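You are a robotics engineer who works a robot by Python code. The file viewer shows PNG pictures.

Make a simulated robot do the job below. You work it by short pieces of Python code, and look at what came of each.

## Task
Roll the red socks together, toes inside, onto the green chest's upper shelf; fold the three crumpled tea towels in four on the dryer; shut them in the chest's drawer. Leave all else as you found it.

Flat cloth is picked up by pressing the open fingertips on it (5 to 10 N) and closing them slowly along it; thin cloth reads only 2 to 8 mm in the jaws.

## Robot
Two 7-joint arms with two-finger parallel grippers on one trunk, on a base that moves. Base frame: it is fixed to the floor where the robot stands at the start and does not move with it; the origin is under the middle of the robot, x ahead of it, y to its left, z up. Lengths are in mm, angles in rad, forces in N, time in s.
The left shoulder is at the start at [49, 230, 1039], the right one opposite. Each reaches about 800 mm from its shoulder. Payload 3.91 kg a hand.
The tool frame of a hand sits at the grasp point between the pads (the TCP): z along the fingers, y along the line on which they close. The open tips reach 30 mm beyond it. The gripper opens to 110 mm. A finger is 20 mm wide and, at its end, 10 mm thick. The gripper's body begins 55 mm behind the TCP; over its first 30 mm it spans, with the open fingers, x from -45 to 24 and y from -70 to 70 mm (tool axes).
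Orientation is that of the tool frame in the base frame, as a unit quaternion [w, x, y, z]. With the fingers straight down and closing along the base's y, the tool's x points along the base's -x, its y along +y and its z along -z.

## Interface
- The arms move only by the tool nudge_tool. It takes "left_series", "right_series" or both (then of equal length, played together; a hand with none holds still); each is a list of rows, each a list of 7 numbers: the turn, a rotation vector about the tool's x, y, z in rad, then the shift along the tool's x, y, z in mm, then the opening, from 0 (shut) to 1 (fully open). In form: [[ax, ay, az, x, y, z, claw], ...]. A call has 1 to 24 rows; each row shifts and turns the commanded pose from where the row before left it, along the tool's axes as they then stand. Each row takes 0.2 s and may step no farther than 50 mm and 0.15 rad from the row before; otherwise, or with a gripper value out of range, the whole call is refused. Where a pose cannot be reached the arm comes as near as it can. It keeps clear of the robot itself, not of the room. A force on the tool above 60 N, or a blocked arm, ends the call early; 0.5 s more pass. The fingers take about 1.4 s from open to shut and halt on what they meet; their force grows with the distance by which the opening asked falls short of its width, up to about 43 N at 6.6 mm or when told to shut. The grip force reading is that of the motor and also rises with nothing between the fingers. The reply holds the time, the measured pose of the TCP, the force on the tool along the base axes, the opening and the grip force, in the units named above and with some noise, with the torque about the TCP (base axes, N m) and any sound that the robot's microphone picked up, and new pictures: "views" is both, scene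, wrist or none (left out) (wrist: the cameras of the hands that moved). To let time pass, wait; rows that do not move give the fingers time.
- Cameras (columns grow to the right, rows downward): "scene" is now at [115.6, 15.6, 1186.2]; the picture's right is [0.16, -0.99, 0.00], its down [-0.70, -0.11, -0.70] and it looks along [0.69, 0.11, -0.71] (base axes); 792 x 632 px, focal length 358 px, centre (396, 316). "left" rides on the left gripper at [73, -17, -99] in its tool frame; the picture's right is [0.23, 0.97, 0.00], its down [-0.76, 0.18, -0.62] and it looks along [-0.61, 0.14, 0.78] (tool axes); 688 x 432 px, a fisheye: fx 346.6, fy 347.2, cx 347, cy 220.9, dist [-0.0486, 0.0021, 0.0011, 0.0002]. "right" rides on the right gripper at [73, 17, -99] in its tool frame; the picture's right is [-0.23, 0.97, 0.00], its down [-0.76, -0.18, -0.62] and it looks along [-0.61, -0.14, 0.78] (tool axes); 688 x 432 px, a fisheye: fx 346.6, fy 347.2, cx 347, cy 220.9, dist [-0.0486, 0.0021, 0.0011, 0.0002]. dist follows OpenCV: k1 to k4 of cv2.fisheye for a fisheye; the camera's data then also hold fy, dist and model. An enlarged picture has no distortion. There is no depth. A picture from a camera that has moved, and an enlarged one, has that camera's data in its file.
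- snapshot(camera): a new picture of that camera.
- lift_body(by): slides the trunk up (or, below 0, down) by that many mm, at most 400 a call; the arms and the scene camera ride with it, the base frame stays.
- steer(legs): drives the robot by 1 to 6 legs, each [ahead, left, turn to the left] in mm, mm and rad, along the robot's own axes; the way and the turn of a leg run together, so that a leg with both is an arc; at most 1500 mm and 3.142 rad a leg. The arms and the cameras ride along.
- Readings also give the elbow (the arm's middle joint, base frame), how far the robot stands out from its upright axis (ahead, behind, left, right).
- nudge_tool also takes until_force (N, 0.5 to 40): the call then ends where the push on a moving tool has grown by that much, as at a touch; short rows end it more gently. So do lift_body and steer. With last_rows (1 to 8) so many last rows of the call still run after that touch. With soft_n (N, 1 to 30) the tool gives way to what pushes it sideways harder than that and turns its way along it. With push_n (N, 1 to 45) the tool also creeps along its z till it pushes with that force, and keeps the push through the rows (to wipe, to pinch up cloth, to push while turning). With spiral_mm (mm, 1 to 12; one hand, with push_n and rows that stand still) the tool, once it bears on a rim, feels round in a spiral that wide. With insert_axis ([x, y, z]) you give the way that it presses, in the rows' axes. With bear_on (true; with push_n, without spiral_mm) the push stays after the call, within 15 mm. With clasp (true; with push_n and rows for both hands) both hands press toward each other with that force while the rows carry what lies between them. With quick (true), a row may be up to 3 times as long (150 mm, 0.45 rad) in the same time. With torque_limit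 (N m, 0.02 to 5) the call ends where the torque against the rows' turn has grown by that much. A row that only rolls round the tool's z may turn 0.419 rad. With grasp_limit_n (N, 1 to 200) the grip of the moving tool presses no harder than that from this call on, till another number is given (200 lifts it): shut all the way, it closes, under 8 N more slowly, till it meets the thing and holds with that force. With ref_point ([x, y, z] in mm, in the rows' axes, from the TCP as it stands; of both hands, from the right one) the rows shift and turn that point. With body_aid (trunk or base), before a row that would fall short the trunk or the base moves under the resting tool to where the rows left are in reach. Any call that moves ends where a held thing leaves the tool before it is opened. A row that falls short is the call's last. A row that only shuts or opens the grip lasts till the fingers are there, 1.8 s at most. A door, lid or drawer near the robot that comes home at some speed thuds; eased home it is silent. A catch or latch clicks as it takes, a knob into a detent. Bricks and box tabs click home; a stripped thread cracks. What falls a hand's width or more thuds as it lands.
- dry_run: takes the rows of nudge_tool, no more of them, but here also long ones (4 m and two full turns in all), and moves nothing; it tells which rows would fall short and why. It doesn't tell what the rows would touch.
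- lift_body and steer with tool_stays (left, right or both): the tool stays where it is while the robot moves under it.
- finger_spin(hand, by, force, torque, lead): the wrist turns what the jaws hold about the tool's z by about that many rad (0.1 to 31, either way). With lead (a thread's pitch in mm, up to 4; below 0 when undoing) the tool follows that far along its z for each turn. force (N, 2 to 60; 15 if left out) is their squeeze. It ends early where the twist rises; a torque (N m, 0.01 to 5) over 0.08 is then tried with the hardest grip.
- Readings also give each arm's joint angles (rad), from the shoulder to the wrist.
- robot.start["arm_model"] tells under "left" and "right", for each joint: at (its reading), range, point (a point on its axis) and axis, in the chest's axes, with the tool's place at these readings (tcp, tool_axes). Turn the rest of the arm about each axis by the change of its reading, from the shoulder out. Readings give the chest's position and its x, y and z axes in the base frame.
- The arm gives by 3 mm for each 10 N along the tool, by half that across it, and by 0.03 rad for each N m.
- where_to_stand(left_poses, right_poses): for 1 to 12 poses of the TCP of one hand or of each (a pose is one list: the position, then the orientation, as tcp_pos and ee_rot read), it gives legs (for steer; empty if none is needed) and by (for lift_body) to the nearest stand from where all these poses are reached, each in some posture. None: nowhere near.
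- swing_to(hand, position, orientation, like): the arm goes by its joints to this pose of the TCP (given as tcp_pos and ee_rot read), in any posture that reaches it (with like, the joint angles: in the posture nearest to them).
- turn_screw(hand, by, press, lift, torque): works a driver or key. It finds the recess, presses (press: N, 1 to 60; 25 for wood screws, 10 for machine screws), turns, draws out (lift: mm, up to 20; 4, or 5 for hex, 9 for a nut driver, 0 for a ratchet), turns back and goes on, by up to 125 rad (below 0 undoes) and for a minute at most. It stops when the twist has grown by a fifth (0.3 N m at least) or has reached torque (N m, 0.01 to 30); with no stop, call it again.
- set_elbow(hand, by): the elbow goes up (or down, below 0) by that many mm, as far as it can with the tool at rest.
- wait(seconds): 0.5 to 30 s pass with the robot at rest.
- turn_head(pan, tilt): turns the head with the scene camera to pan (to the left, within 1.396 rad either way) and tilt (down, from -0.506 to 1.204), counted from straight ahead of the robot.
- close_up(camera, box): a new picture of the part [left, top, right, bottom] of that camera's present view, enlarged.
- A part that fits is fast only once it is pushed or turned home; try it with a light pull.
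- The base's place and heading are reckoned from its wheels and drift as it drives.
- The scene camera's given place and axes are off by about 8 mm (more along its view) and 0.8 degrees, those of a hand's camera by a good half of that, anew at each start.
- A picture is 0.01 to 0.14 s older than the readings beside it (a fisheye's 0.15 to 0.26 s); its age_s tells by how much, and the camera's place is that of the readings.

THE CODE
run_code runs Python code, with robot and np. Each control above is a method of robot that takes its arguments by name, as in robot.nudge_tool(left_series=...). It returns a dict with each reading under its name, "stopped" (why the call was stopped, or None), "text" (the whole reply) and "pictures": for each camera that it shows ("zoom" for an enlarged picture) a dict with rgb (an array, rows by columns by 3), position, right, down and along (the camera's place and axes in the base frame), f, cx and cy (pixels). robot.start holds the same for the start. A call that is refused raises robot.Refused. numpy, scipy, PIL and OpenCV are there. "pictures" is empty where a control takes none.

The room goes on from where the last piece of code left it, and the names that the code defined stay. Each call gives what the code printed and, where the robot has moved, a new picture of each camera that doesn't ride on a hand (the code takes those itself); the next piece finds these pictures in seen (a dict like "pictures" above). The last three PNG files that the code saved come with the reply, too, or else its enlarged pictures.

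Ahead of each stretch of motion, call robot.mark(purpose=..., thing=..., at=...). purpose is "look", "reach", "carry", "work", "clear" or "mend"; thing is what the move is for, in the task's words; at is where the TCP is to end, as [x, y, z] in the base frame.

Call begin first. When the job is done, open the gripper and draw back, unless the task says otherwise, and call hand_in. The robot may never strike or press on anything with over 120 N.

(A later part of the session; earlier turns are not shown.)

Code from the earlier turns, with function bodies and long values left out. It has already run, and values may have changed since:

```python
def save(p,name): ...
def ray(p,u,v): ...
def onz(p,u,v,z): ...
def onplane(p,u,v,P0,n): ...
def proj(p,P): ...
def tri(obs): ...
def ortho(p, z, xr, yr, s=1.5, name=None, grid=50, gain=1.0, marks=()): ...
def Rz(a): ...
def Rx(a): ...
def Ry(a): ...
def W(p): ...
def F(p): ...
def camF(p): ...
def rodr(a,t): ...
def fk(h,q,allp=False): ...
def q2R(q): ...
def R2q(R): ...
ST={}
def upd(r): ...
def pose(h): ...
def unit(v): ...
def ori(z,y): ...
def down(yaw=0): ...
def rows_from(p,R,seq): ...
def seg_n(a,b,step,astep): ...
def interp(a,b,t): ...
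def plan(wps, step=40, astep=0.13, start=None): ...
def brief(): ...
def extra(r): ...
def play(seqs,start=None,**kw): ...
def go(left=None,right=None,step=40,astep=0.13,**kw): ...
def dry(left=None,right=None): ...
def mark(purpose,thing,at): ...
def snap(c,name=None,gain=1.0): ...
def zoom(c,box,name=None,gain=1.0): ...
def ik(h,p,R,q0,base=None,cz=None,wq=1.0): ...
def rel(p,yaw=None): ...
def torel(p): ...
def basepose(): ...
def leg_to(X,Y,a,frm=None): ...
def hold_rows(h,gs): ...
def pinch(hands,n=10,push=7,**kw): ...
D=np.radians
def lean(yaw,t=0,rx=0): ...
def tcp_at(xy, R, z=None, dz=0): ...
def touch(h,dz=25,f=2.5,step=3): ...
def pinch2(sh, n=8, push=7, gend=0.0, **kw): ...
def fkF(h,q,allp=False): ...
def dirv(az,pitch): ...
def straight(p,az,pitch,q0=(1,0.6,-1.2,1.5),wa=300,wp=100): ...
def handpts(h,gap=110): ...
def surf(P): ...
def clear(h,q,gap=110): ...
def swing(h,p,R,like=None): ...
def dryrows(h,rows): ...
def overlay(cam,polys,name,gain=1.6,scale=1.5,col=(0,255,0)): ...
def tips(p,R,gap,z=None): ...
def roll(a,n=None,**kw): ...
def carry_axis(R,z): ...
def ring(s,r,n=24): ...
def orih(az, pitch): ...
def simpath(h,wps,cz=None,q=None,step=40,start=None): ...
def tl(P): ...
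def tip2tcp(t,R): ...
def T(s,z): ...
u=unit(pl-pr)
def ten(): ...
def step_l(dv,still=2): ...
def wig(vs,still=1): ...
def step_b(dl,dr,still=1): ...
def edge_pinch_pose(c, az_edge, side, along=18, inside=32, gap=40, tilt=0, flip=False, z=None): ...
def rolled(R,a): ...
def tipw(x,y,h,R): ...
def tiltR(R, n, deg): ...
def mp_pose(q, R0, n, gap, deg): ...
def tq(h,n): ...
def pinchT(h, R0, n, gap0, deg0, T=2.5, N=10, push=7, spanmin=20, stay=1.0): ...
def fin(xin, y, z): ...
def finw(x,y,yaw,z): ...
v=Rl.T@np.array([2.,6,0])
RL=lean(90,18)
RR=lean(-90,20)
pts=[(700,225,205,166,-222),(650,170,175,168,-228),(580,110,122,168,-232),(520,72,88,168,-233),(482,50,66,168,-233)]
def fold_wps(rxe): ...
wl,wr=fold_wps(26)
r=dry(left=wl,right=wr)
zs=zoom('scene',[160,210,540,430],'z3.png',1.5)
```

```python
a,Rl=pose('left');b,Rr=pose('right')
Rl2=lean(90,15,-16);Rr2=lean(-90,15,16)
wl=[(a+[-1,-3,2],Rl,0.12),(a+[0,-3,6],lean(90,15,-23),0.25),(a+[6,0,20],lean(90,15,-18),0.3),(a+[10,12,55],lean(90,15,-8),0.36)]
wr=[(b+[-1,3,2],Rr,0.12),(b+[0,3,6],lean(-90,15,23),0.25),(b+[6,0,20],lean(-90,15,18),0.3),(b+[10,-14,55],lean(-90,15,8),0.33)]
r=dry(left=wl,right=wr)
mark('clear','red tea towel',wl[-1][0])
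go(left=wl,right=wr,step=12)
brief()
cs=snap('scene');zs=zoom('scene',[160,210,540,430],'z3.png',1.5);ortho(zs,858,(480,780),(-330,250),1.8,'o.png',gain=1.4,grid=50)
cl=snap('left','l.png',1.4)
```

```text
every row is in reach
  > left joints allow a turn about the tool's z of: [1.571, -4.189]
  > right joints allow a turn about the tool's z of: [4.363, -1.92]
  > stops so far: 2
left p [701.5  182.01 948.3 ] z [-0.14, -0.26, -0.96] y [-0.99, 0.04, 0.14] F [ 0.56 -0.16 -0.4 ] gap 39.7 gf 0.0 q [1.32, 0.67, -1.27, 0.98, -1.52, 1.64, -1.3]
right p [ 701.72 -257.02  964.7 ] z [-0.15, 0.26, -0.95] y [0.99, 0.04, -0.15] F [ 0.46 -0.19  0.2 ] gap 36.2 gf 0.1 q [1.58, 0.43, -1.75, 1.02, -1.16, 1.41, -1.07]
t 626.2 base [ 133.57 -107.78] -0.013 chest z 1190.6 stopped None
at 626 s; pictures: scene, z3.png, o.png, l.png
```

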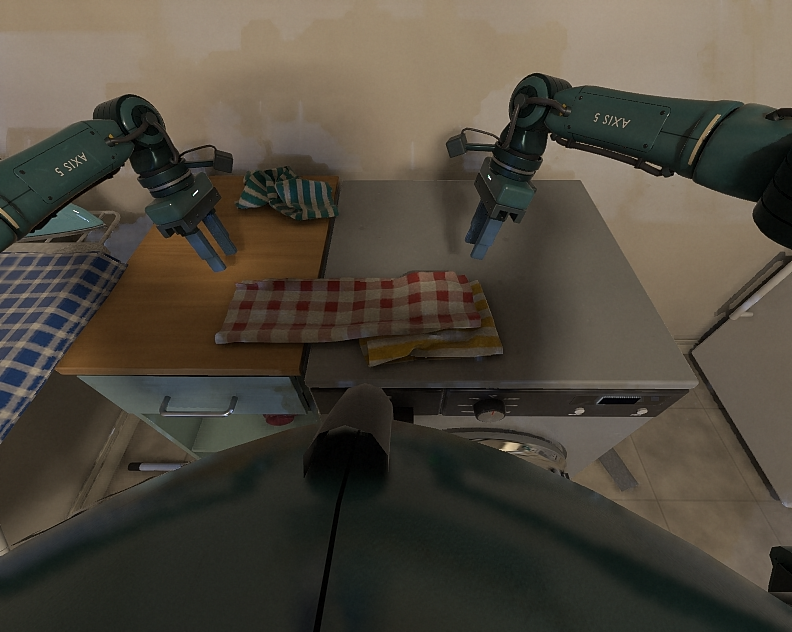

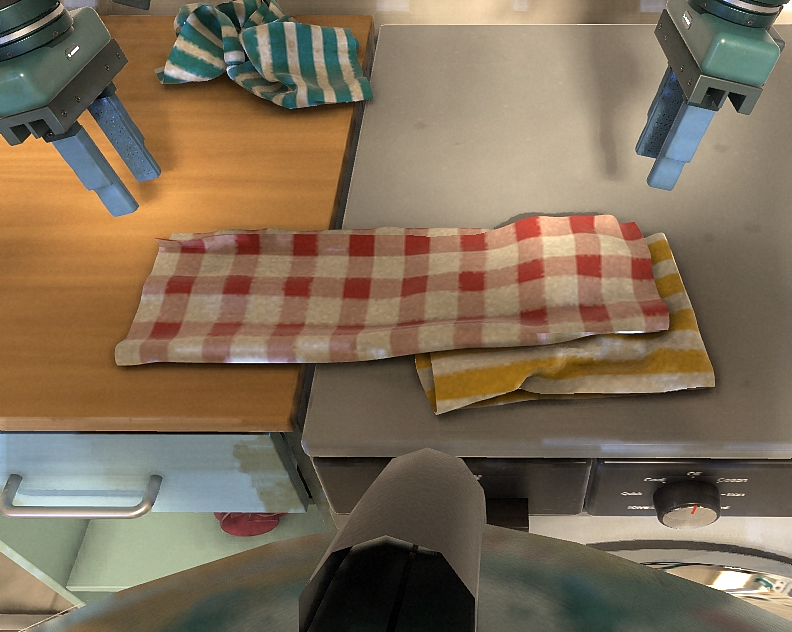

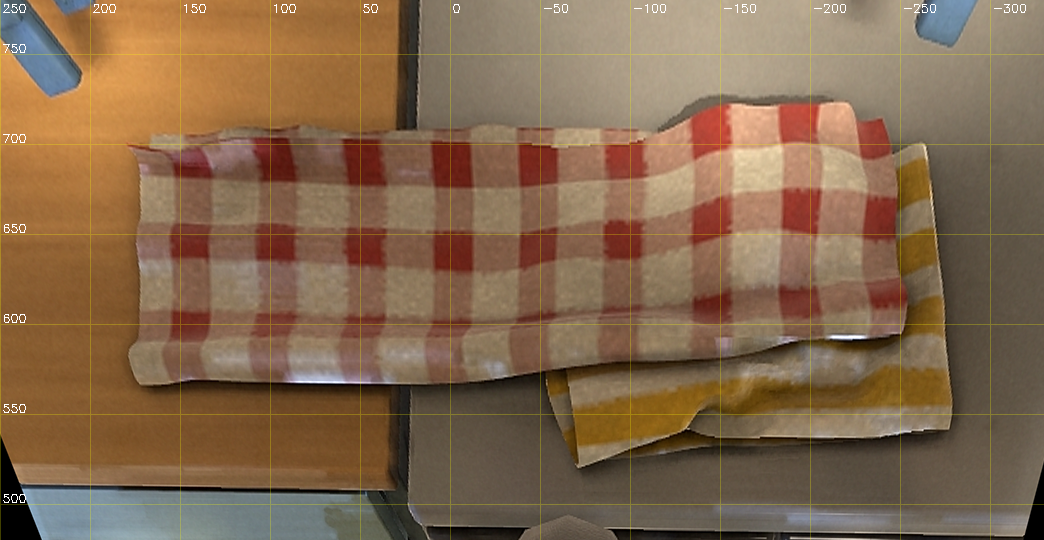

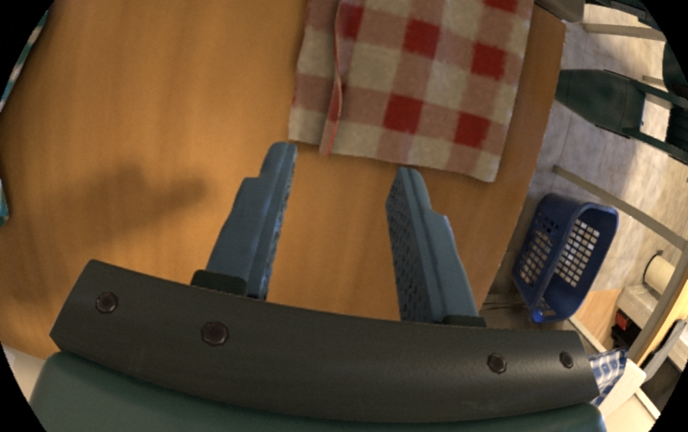

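```python
mark('reach','end of the red tea towel',[635,155,945])
r=upd(robot.steer(legs=[leg_to(128,0,-0.01)]));extra(r)
n=np.array([0,-1.]);R0=lean(-180,20)
q=np.array([638,135,854.])
p,R=mp_pose(q,R0,n,52,3.0)
wl=[([620,380,1020],lean(100,20),0.4),([560,400,1080],lean(110,25),0.4)]
wr=[([660,0,1000],lean(-140,20),0.42),(p+[0,0,55],R,52/110)]
r=dry(left=wl,right=wr)
for o in simpath('right',wr)[::3]: print(o[0].round(),o[1].round(2),round(o[2],1),o[4].round())
if r['text'].startswith('every'): go(left=wl,right=wr,step=40)
brief()
cr=snap('right','r.png',1.4);ortho(cr,854,(530,750),(40,240),3.2,'o.png',gain=1.5,grid=25)
```

```text
> stops so far: 2
every row is in reach
[ 691. -132.  969.] [ 1.6   0.44 -1.76  1.12 -1.18  1.34 -0.88] 0.0 [ 462. -349. 1194.]
[678. -75. 982.] [ 1.67  0.43 -1.81  1.35 -1.29  1.14 -0.31] 0.0 [ 463. -346. 1213.]
[664. -19. 996.] [ 1.75  0.33 -1.87  1.48 -1.46  1.03  0.31] 0.0 [ 470. -316. 1238.]
[652.  54. 980.] [ 1.77  0.07 -1.94  1.4  -1.6   1.05  0.89] 0.0 [ 481. -238. 1243.]
[640. 136. 949.] [ 1.69 -0.28 -1.98  1.06 -1.61  1.17  1.26] 0.0 [ 468. -131. 1216.]
  > left joints allow a turn about the tool's z of: [2.094, -3.84]
  > right joints allow a turn about the tool's z of: [1.571, -4.189]
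  > stops so far: 2
left p [ 560.32  399.98 1080.4 ] z [0.14, -0.4, -0.91] y [-0.94, -0.34, 0.0] F [ 0.54 -0.48 -0.1 ] gap 42.9 gf 0.1 q [1.28, 1.42, -1.05, 1.68, -1.24, 1.56, -0.92]
right p [636.44 163.22 939.  ] z [0.34, -0.05, -0.94] y [-0.0, -1.0, 0.05] F [ 0.08 -0.29  0.6 ] gap 53.1 gf 0.0 q [1.61, -0.41, -1.96, 0.86, -1.62, 1.23, 1.32]
t 631.7 base [127.73   0.5 ] -0.014 chest z 1190.5 stopped None
at 632 s; pictures: scene, r.png, o.png
```

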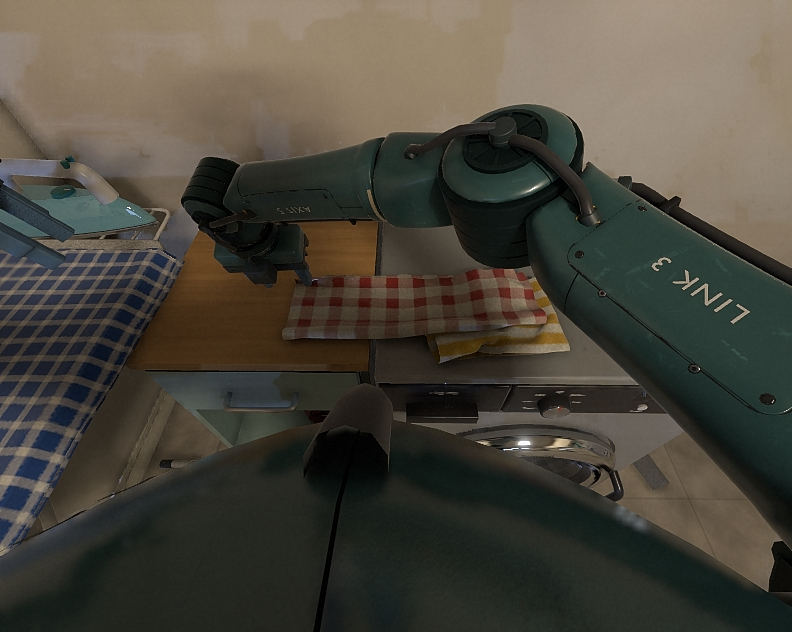

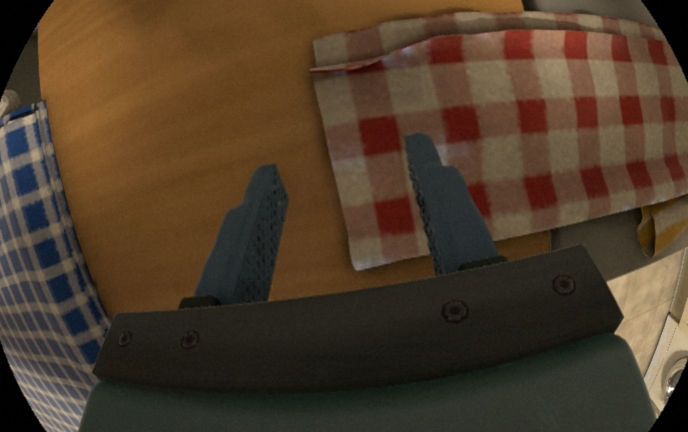

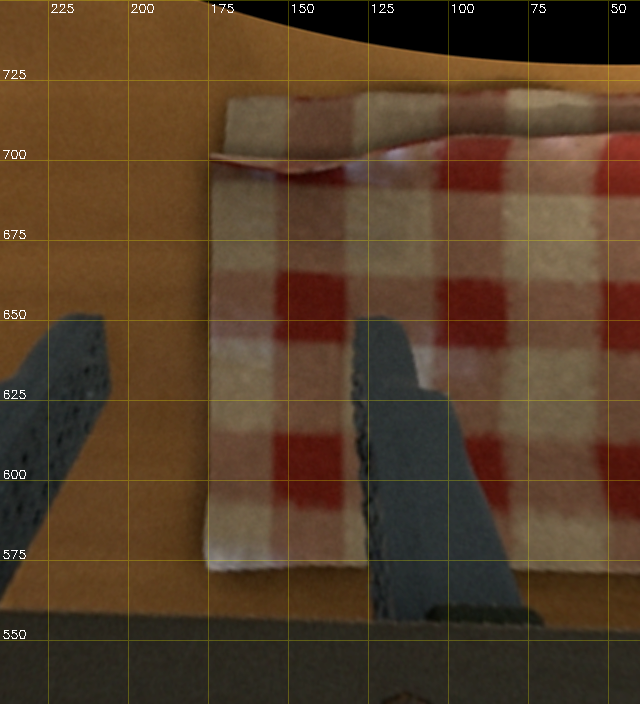

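```python
brief()
snap('scene','s.png')
snap('right','r.png')
```

```text
left p [ 560.32  399.98 1080.4 ] z [0.14, -0.4, -0.91] y [-0.94, -0.34, 0.0] F [ 0.54 -0.48 -0.1 ] gap 42.9 gf 0.1 q [1.28, 1.42, -1.05, 1.68, -1.24, 1.56, -0.92]
right p [636.44 163.22 939.  ] z [0.34, -0.05, -0.94] y [-0.0, -1.0, 0.05] F [ 0.08 -0.29  0.6 ] gap 53.1 gf 0.0 q [1.61, -0.41, -1.96, 0.86, -1.62, 1.23, 1.32]
t 631.7 base [127.73   0.5 ] -0.014 chest z 1190.5 stopped None
at 632 s; pictures: s.png, r.png
```

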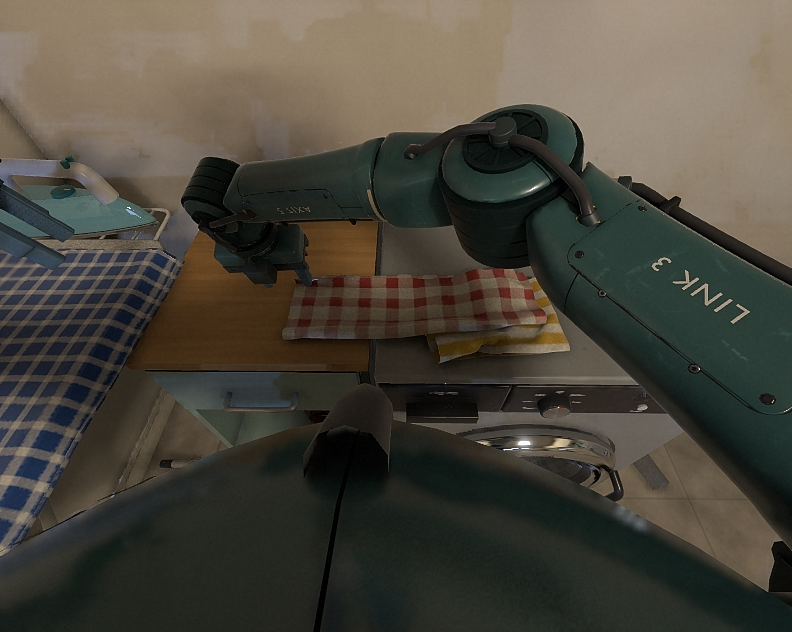

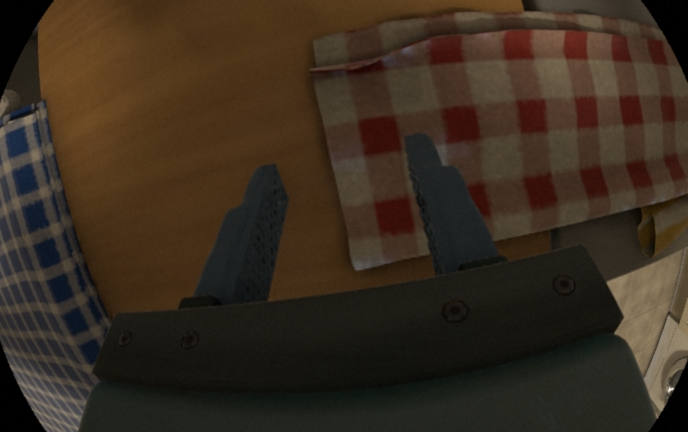

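```python
cr=snap('right')
ortho(cr,853,(520,780),(-150,260),2.5,'o.png',gain=1.4,marks=[(643,133),(643,185)])
R0=lean(-180,20);n=np.array([0,-1.])
q=np.array([643,133,854.])
p,R=mp_pose(q,R0,n,52,3.0);print(p,R.round(2))
```

```text
[641.2  160.6  883.87] [[ 0.94  0.    0.34]
 [ 0.02 -1.   -0.05]
 [ 0.34  0.05 -0.94]]
at 632 s; pictures: o.png
```

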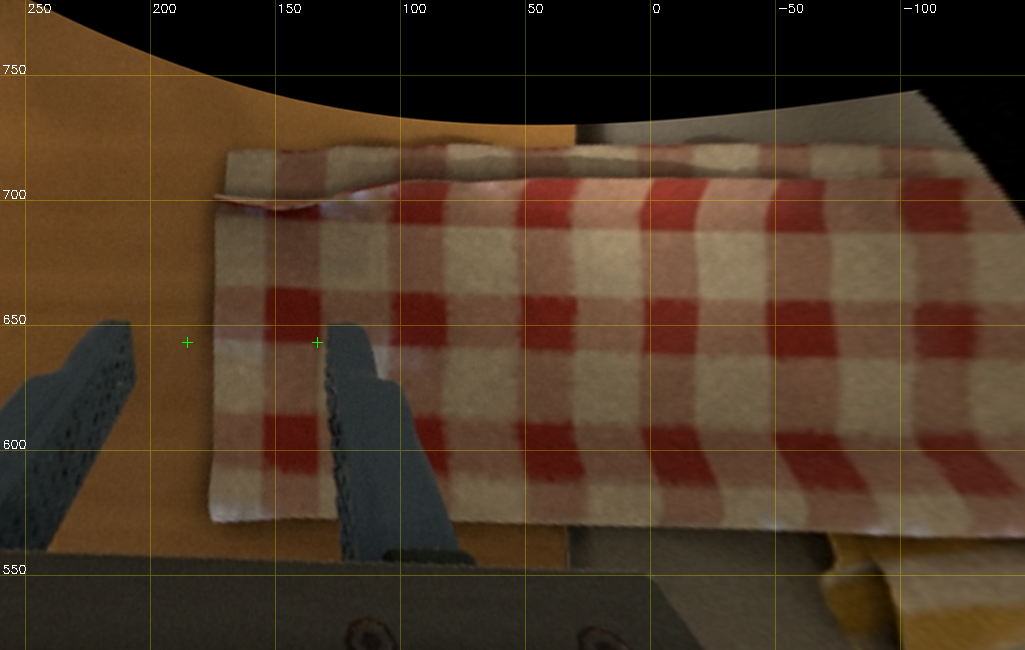

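```python
mark('reach','red tea towel',p)
r=dry(right=[(p+[0,0,10],R),(p,R)])
go(right=[(p+[0,0,9],R,52/110)],step=25)
touch('right',dz=16,f=4,step=2)
brief();print(F(ST['right_ft_torque']) if 'right_ft_torque' in ST else [k for k in ST if 'right' in k])
snap('right','r.png',1.3)
```

```text
every row is in reach
  > right joints allow a turn about the tool's z of: [1.745, -4.189]
  > stops so far: 2
  > right joints allow a turn about the tool's z of: [1.745, -4.189]
  > stops so far: 2
  > stopped in row 8 (right hand): the force on the tool changed by as much as was asked; the commanded pose now lies on the row's line, as far along as the tool got
STOPPED stopped in row 8 (right hand): the force on the tool changed by as much as was asked; the commanded pose now lies on the row's line, as far along as the tool got
touch right [641.49 160.22 881.7 ] [ 0.34 -0.12  0.9 ]
left p [ 560.01  400.   1080.  ] z [0.14, -0.4, -0.91] y [-0.94, -0.34, 0.0] F [ 0.42 -0.41 -0.2 ] gap 42.9 gf 0.0 q [1.28, 1.42, -1.05, 1.68, -1.24, 1.56, -0.93]
right p [641.49 160.22 881.7 ] z [0.34, -0.05, -0.94] y [0.0, -1.0, 0.05] F [ 0.34 -0.12  0.9 ] gap 53.1 gf 0.0 q [1.36, -0.41, -1.8, 0.75, -1.96, 1.26, 1.26]
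t 634.8 base [127.73   0.5 ] -0.014 chest z 1191.1 stopped stopped in row 8 (right hand): the force on the tool changed by as much as was asked; the commanded pose now lies on the row's line, as far along as the tool got
['right_tcp_pos', 'right_ee_rot', 'right_ft_force', 'right_torque', 'right_finger_gap', 'right_grip_force', 'right_joint angles', 'right_elbow', "right joints allow a turn about the tool's z of", 'stopped in row 8 (right hand)', 'right_mean force', 'stopped in row 5 (right hand)', 'right hand out of reach, approached as far as the arm can', 'stopped in row 9 (right hand)', 'stopped in row 6 (right hand)']
at 635 s; pictures: scene, r.png
```

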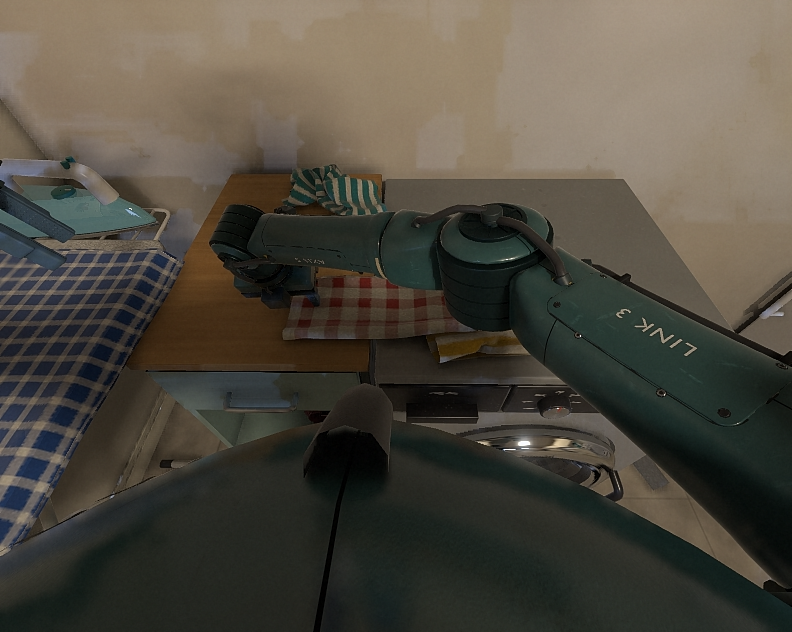

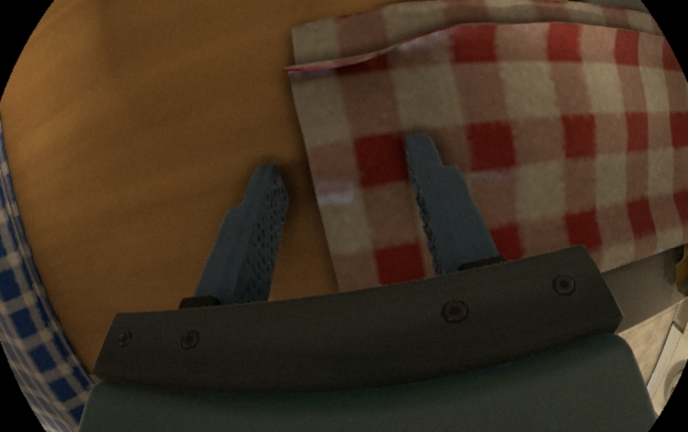

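```python
mark('work','red tea towel',pose('right')[0])
T0=F(ST['right_torque']);F0=F(ST['right_ft_force'])
r=upd(robot.nudge_tool(right_series=hold_rows('right',[52/110]*4),push_n=6));extra(r)
T=F(ST['right_torque'])-T0;Fz=F(ST['right_ft_force'])-F0
print(pose('right')[0],Fz,T,'y offset of the contact',1000*T[0]/Fz[2])
```

```text
> right joints allow a turn about the tool's z of: [1.745, -4.189]
  > stops so far: 2
[641.49 160.22 881.6 ] [-2.87 -2.43  5.9 ] [0.12 0.04 0.07] y offset of the contact 20.842962175127987
at 636 s; pictures: scene
```

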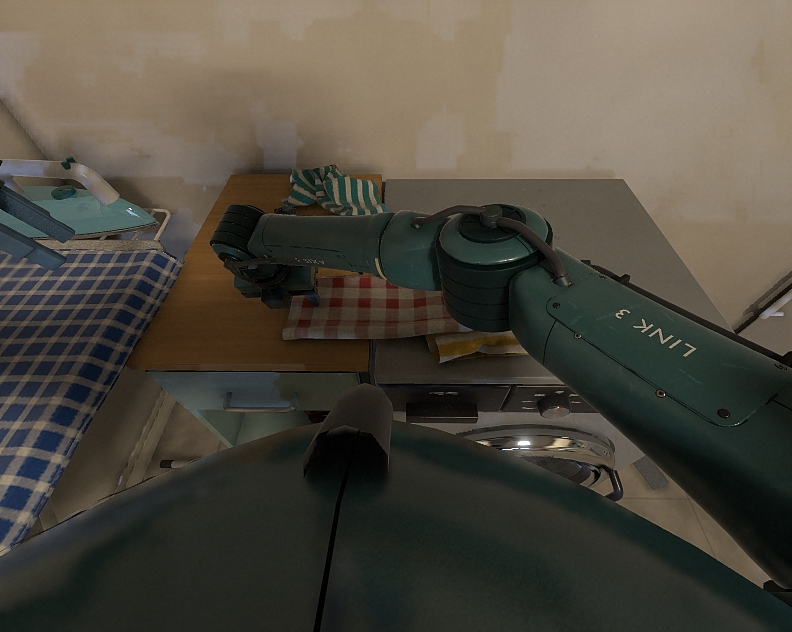

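```python
pinchT('right',R0,n,52,2.8)
p,R=pose('right');print(p)
go(right=[(p+[0,-8,40],None,0)],step=20)
brief()
snap('right','r.png',1.3)
zoom('scene',[230,240,400,360],'z.png',1.5)
```

```text
> right joints allow a turn about the tool's z of: [1.745, -4.189]
  > stops so far: 2
gap 5.5 8.6
[642.4  139.45 881.2 ]
  > right joints allow a turn about the tool's z of: [1.745, -4.189]
  > stops so far: 2
left p [ 559.94  399.88 1080.1 ] z [0.14, -0.4, -0.91] y [-0.94, -0.34, 0.0] F [ 0.56 -0.16 -0.2 ] gap 42.9 gf 0.0 q [1.28, 1.42, -1.05, 1.68, -1.24, 1.56, -0.93]
right p [643.76 129.77 917.5 ] z [0.34, -0.12, -0.93] y [0.0, -0.99, 0.13] F [-0.19 -0.05  0.4 ] gap 4.9 gf 6.2 q [1.46, -0.32, -1.78, 0.91, -1.93, 1.38, 1.28]
t 644.0 base [127.73   0.5 ] -0.014 chest z 1191.1 stopped None
at 644 s; pictures: scene, r.png, z.png
```

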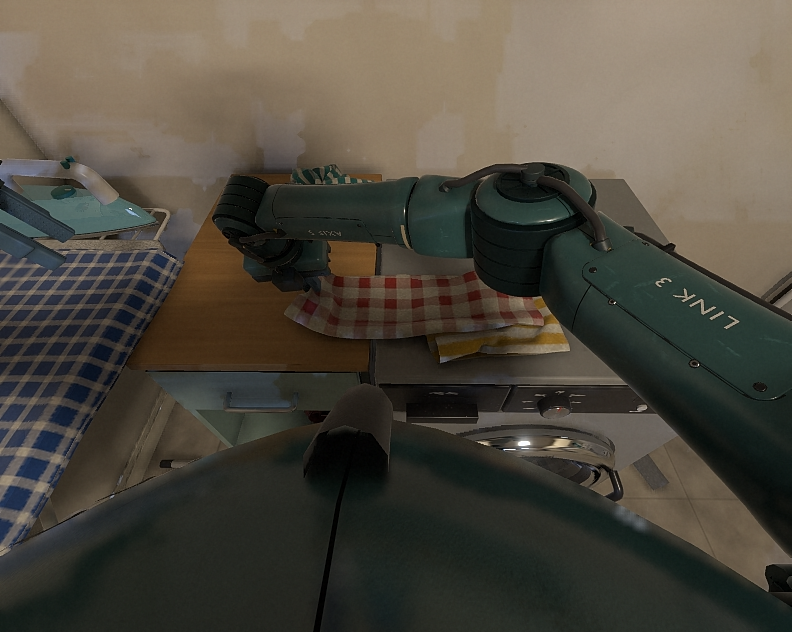

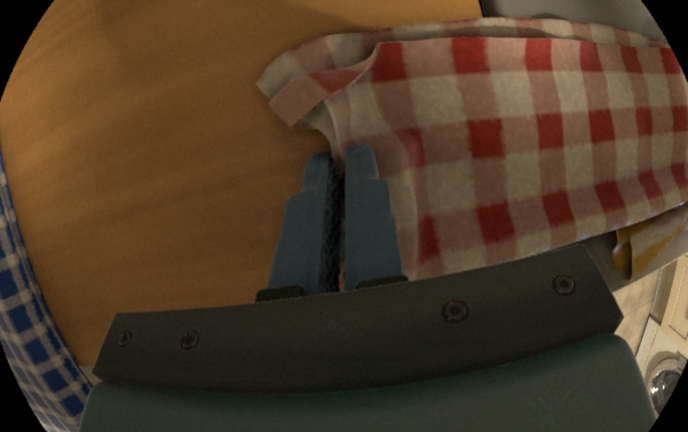

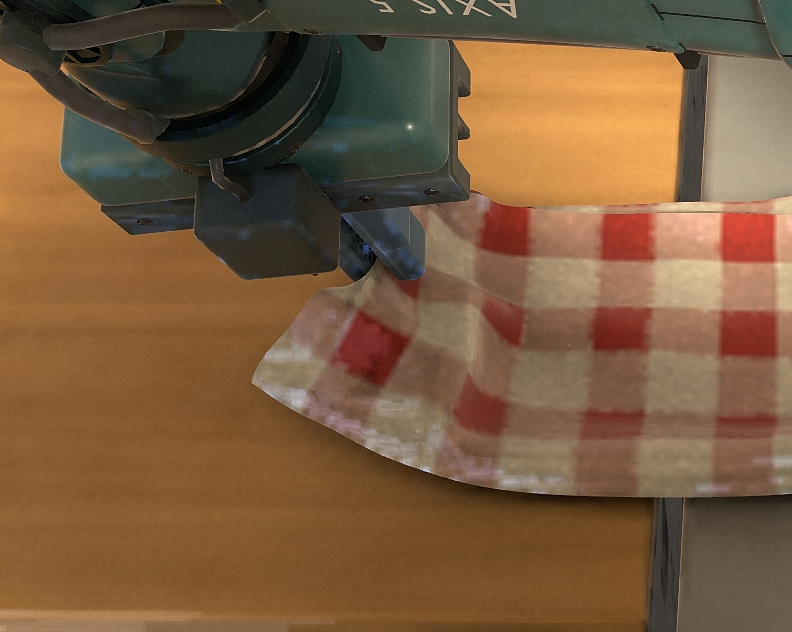

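```python
cl=snap('left','l.png',1.4)
uv=proj(cl,np.array([[645,135,880.]]));print(uv)
u,v=uv[0];zoom('left',[int(u-80),int(v-55),int(u+80),int(v+55)],'z.png',1.6)
zoom('right',[220,0,480,200],'z2.png',1.5)
```

```text
[[391.85 -75.13]]
Traceback (most recent call last):
  File "code188", line 3, in <module>
    u,v=uv[0];zoom('left',[int(u-80),int(v-55),int(u+80),int(v+55)],'z.png',1.6)
              ~~~~^^^^^^^^^^^^^^^^^^^^^^^^^^^^^^^^^^^^^^^^^^^^^^^^^^^^^^^^^^^^^^
  File "code7", line 78, in zoom
    p=camF(robot.close_up(camera=c,box=[int(b) for b in box])['pictures']['zoom'])
           ~~~~~~~~~~~~~~^^^^^^^^^^^^^^^^^^^^^^^^^^^^^^^^^^^^
Refused: -130 is not a number from 0 to 432
at 644 s; pictures: l.png
```

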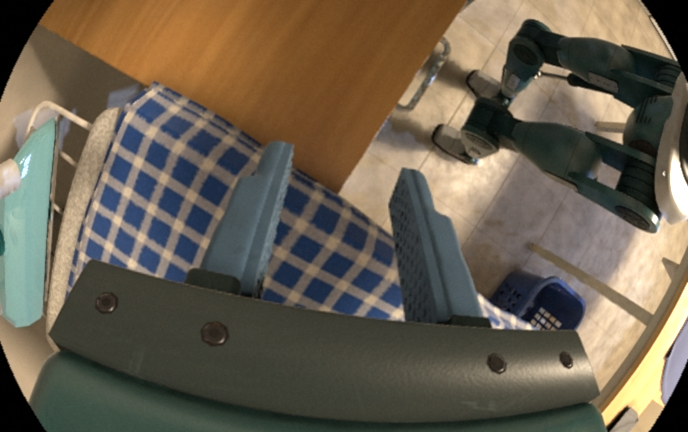

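```python
def arcw(a,rx,x=650,c=-35,rad=165,hh=155,h0=10):
    R=lean(-180,20,rx);return (tipw(x,c+rad*np.cos(D(a)),h0+hh*np.sin(D(a)),R),R,0)
w1=[arcw(30,-7),arcw(55,-3),arcw(80,6),arcw(100,14)]
w2=[arcw(120,22),arcw(140,30),arcw(155,36)]
Re=lean(-180,20,40);w2.append((tipw(650,-200,42,Re),Re,0))
r=dry(right=w1+w2)
if r['text'].startswith('every'):
    mark('work','red tea towel',w2[-1][0])
    go(right=w1,step=30)
    brief();snap('right','r.png',1.3);zoom('scene',[300,200,600,400],'z.png',1.5)
```

```text
every row is in reach
  > right joints allow a turn about the tool's z of: [1.92, -4.189]
  > stops so far: 2
left p [ 559.81  399.95 1080.  ] z [0.14, -0.4, -0.91] y [-0.94, -0.34, 0.0] F [ 0.32 -0.43 -0.2 ] gap 42.9 gf 0.1 q [1.28, 1.42, -1.05, 1.68, -1.24, 1.56, -0.93]
right p [ 639.55  -70.76 1042.8 ] z [0.33, 0.24, -0.91] y [0.09, -0.97, -0.22] F [0.58 0.16 0.1 ] gap 4.9 gf 5.9 q [1.58, 0.58, -1.51, 1.76, -1.78, 1.28, 1.16]
t 646.7 base [127.73   0.5 ] -0.014 chest z 1191.2 stopped None
at 647 s; pictures: scene, r.png, z.png
```

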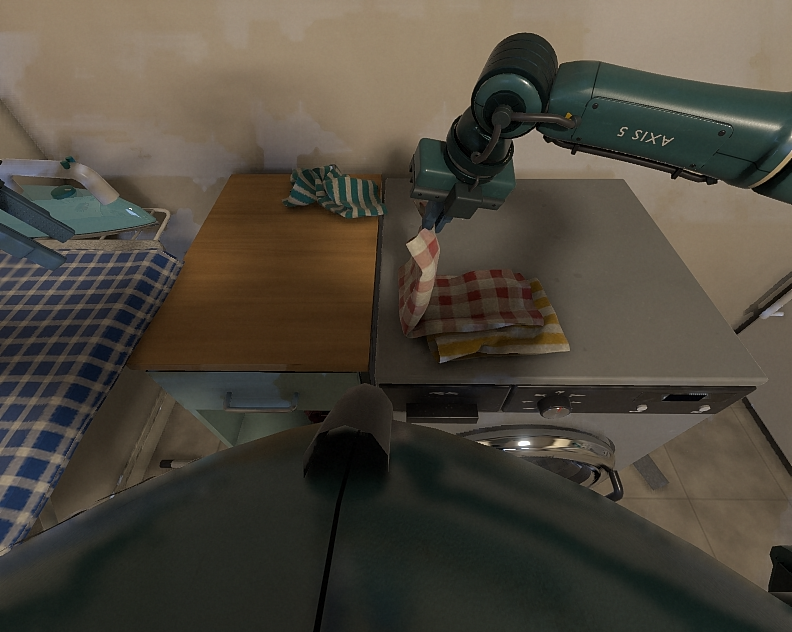

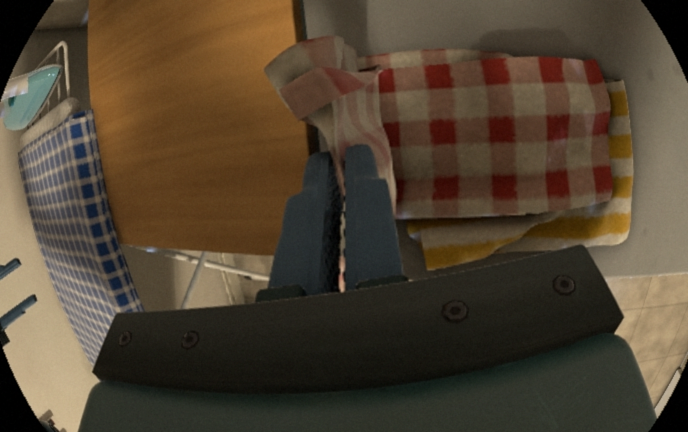

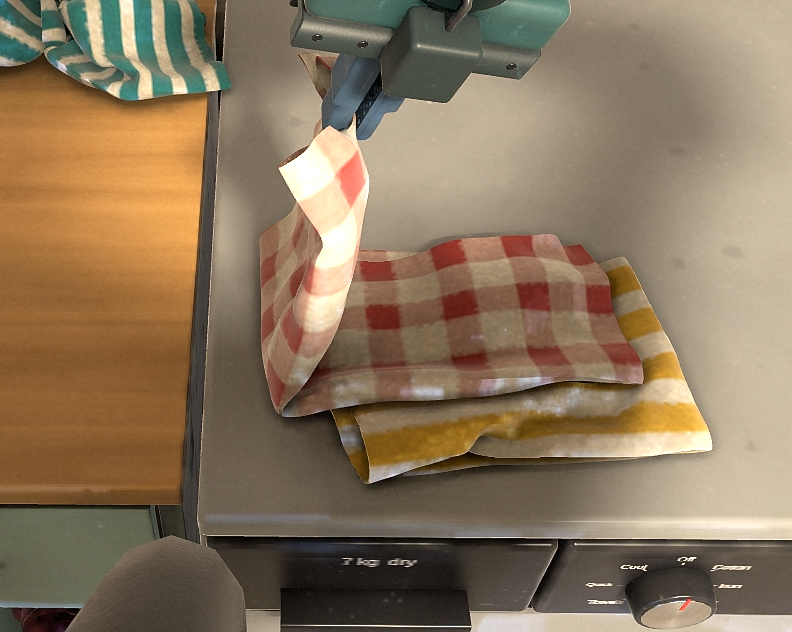

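```python
cr=snap('right')
ortho(cr,868,(500,780),(-330,40),2.5,'o.png',gain=1.5)
cs=snap('scene')
ortho(cs,868,(500,780),(-330,40),2.5,'o2.png',gain=1.5)
```

```text
at 648 s; pictures: o.png, o2.png
```

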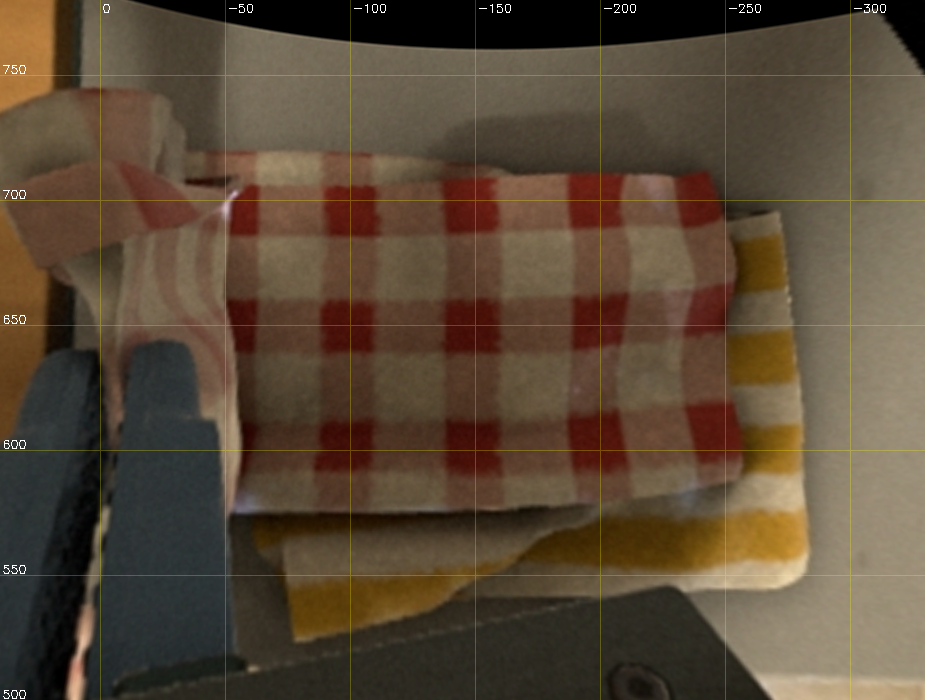

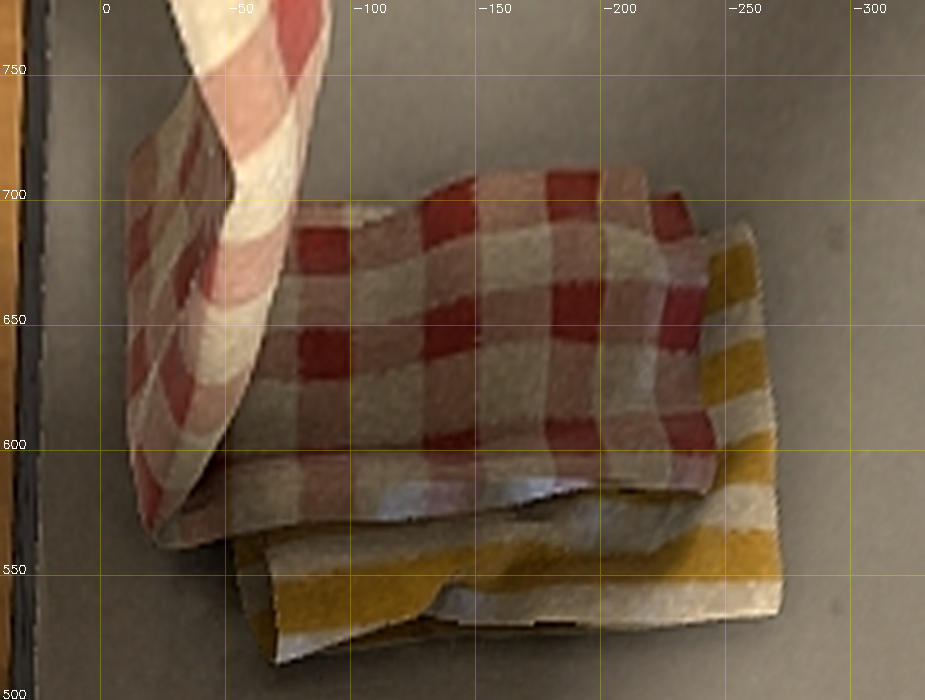

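```python
w2=[arcw(120,24,rad=172),arcw(140,33,rad=180),arcw(155,39,rad=185,h0=14)]
Re=lean(-180,20,45);w2.append((tipw(649,-218,44,Re),Re,0))
r=dry(right=w2)
if r['text'].startswith('every'):
    mark('work','red tea towel',w2[-1][0])
    go(right=w2,step=25)
    brief();snap('right','r.png',1.3);zoom('scene',[370,220,620,400],'z.png',1.5)
```

```text
every row is in reach
  > right joints allow a turn about the tool's z of: [3.665, -2.967]
  > stops so far: 2
left p [ 559.94  399.88 1080.1 ] z [0.14, -0.4, -0.91] y [-0.94, -0.34, 0.0] F [ 0.59 -0.26 -0.3 ] gap 42.9 gf 0.1 q [1.28, 1.42, -1.05, 1.68, -1.24, 1.56, -0.92]
right p [ 641.25 -238.86  915.  ] z [0.24, 0.71, -0.66] y [0.24, -0.7, -0.67] F [ 1.19 -0.2   0.5 ] gap 4.6 gf 5.6 q [1.04, 1.04, -1.31, 1.52, -1.05, 0.85, -0.05]
t 649.9 base [127.73   0.5 ] -0.014 chest z 1190.3 stopped None
at 650 s; pictures: scene, r.png, z.png
```

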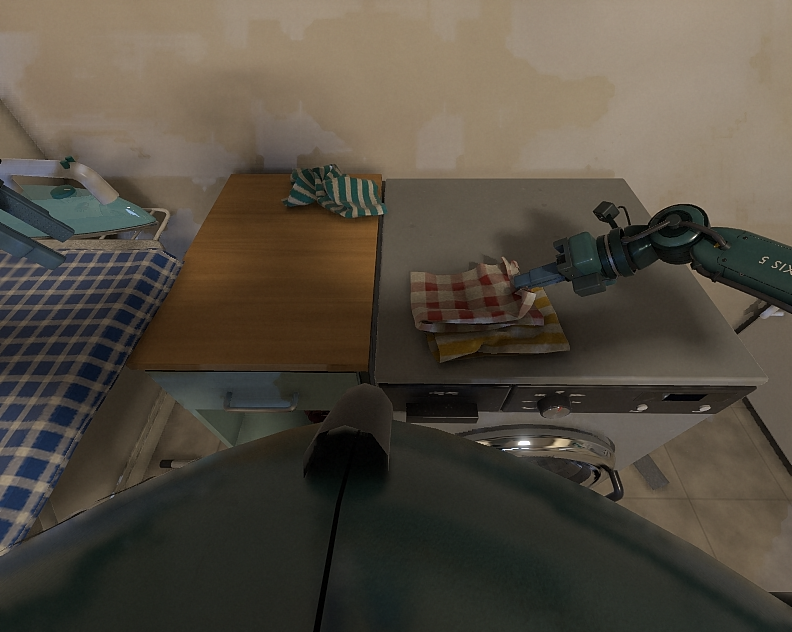

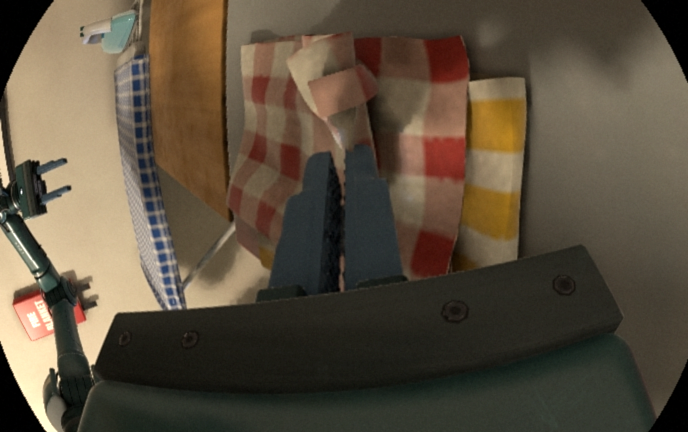

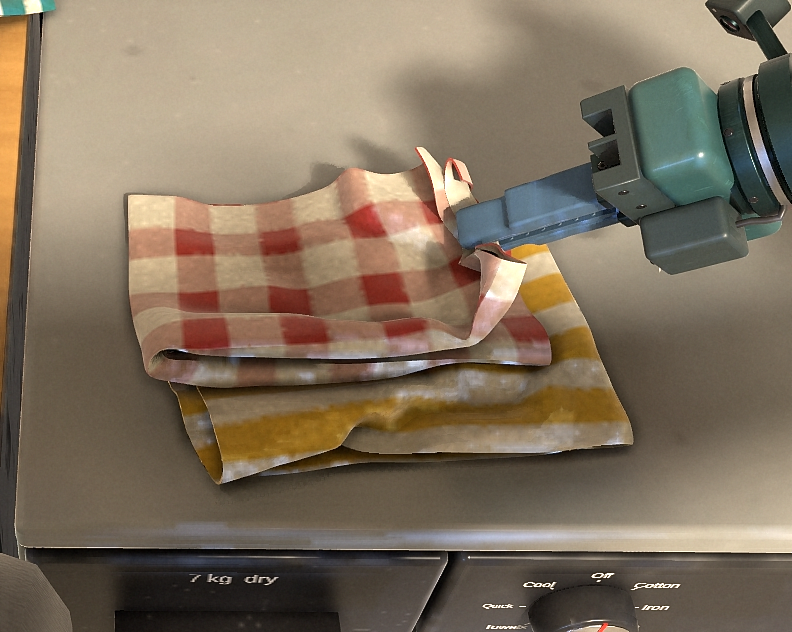

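```python
Re=lean(-180,16,55)
w=[(tipw(649,-226,41,Re),Re,0)]
w3=[(tipw(649,-228,41,Re),Re,0.07),(tipw(649,-231,41,Re),Re,0.12),(tipw(649,-238,41,Re),Re,0.13),(tipw(649,-262,38,Re),Re,0.13),(tipw(649,-290,45,Re),Re,0.13),(tipw(655,-330,110,lean(-180,16,40)),lean(-180,16,40),0.2)]
r=dry(right=w+w3)
if r['text'].startswith('every'):
    go(right=w,step=20)
    mark('clear','red tea towel',w3[-1][0])
    go(right=w3,step=14)
    brief();snap('right','r.png',1.3);zoom('scene',[370,220,620,400],'z.png',1.5)
```

```text
every row is in reach
  > right joints allow a turn about the tool's z of: [3.84, -2.793]
  > stops so far: 2
  > right joints allow a turn about the tool's z of: [3.142, -2.967]
  > stops so far: 2
left p [ 559.94  399.88 1080.  ] z [0.14, -0.4, -0.91] y [-0.94, -0.34, 0.0] F [ 0.52 -0.38 -0.1 ] gap 42.9 gf 0.1 q [1.28, 1.42, -1.05, 1.68, -1.24, 1.56, -0.92]
right p [ 648.   -348.97  984.2 ] z [0.21, 0.64, -0.74] y [0.17, -0.77, -0.61] F [ 0.88 -0.18  0.2 ] gap 22.6 gf 0.1 q [1.18, 1.14, -1.22, 1.36, -1.04, 1.2, -0.05]
t 654.2 base [127.73   0.5 ] -0.014 chest z 1190.3 stopped None
at 654 s; pictures: scene, r.png, z.png
```

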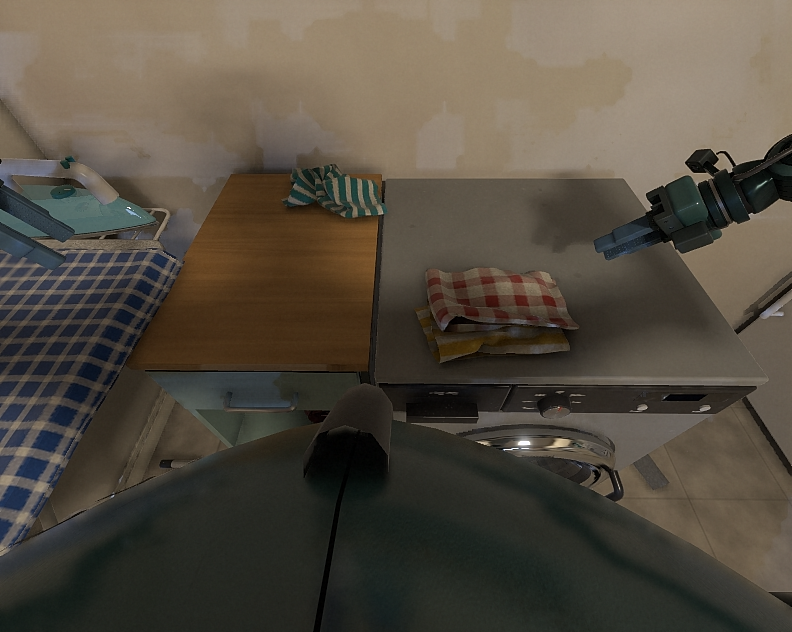

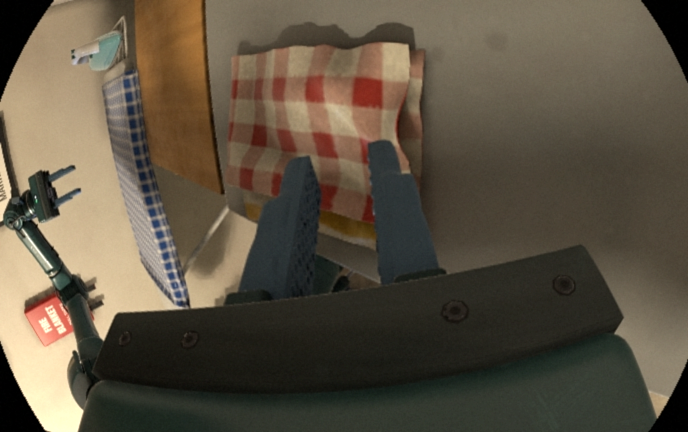

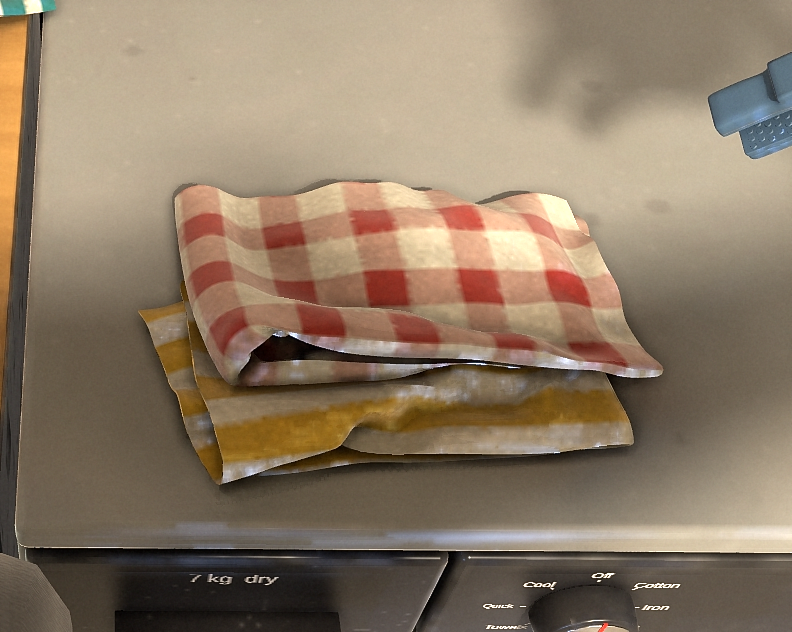

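```python
cr=snap('right');cs=snap('scene')
ortho(cs,875,(500,780),(-340,20),2.5,'o2.png',gain=1.5)
z1=zoom('right',[220,20,460,260],'z.png',1.5)
z2=zoom('scene',[490,250,600,365],'z2.png',1.6)
```

```text
at 654 s; pictures: o2.png, z.png, z2.png
```

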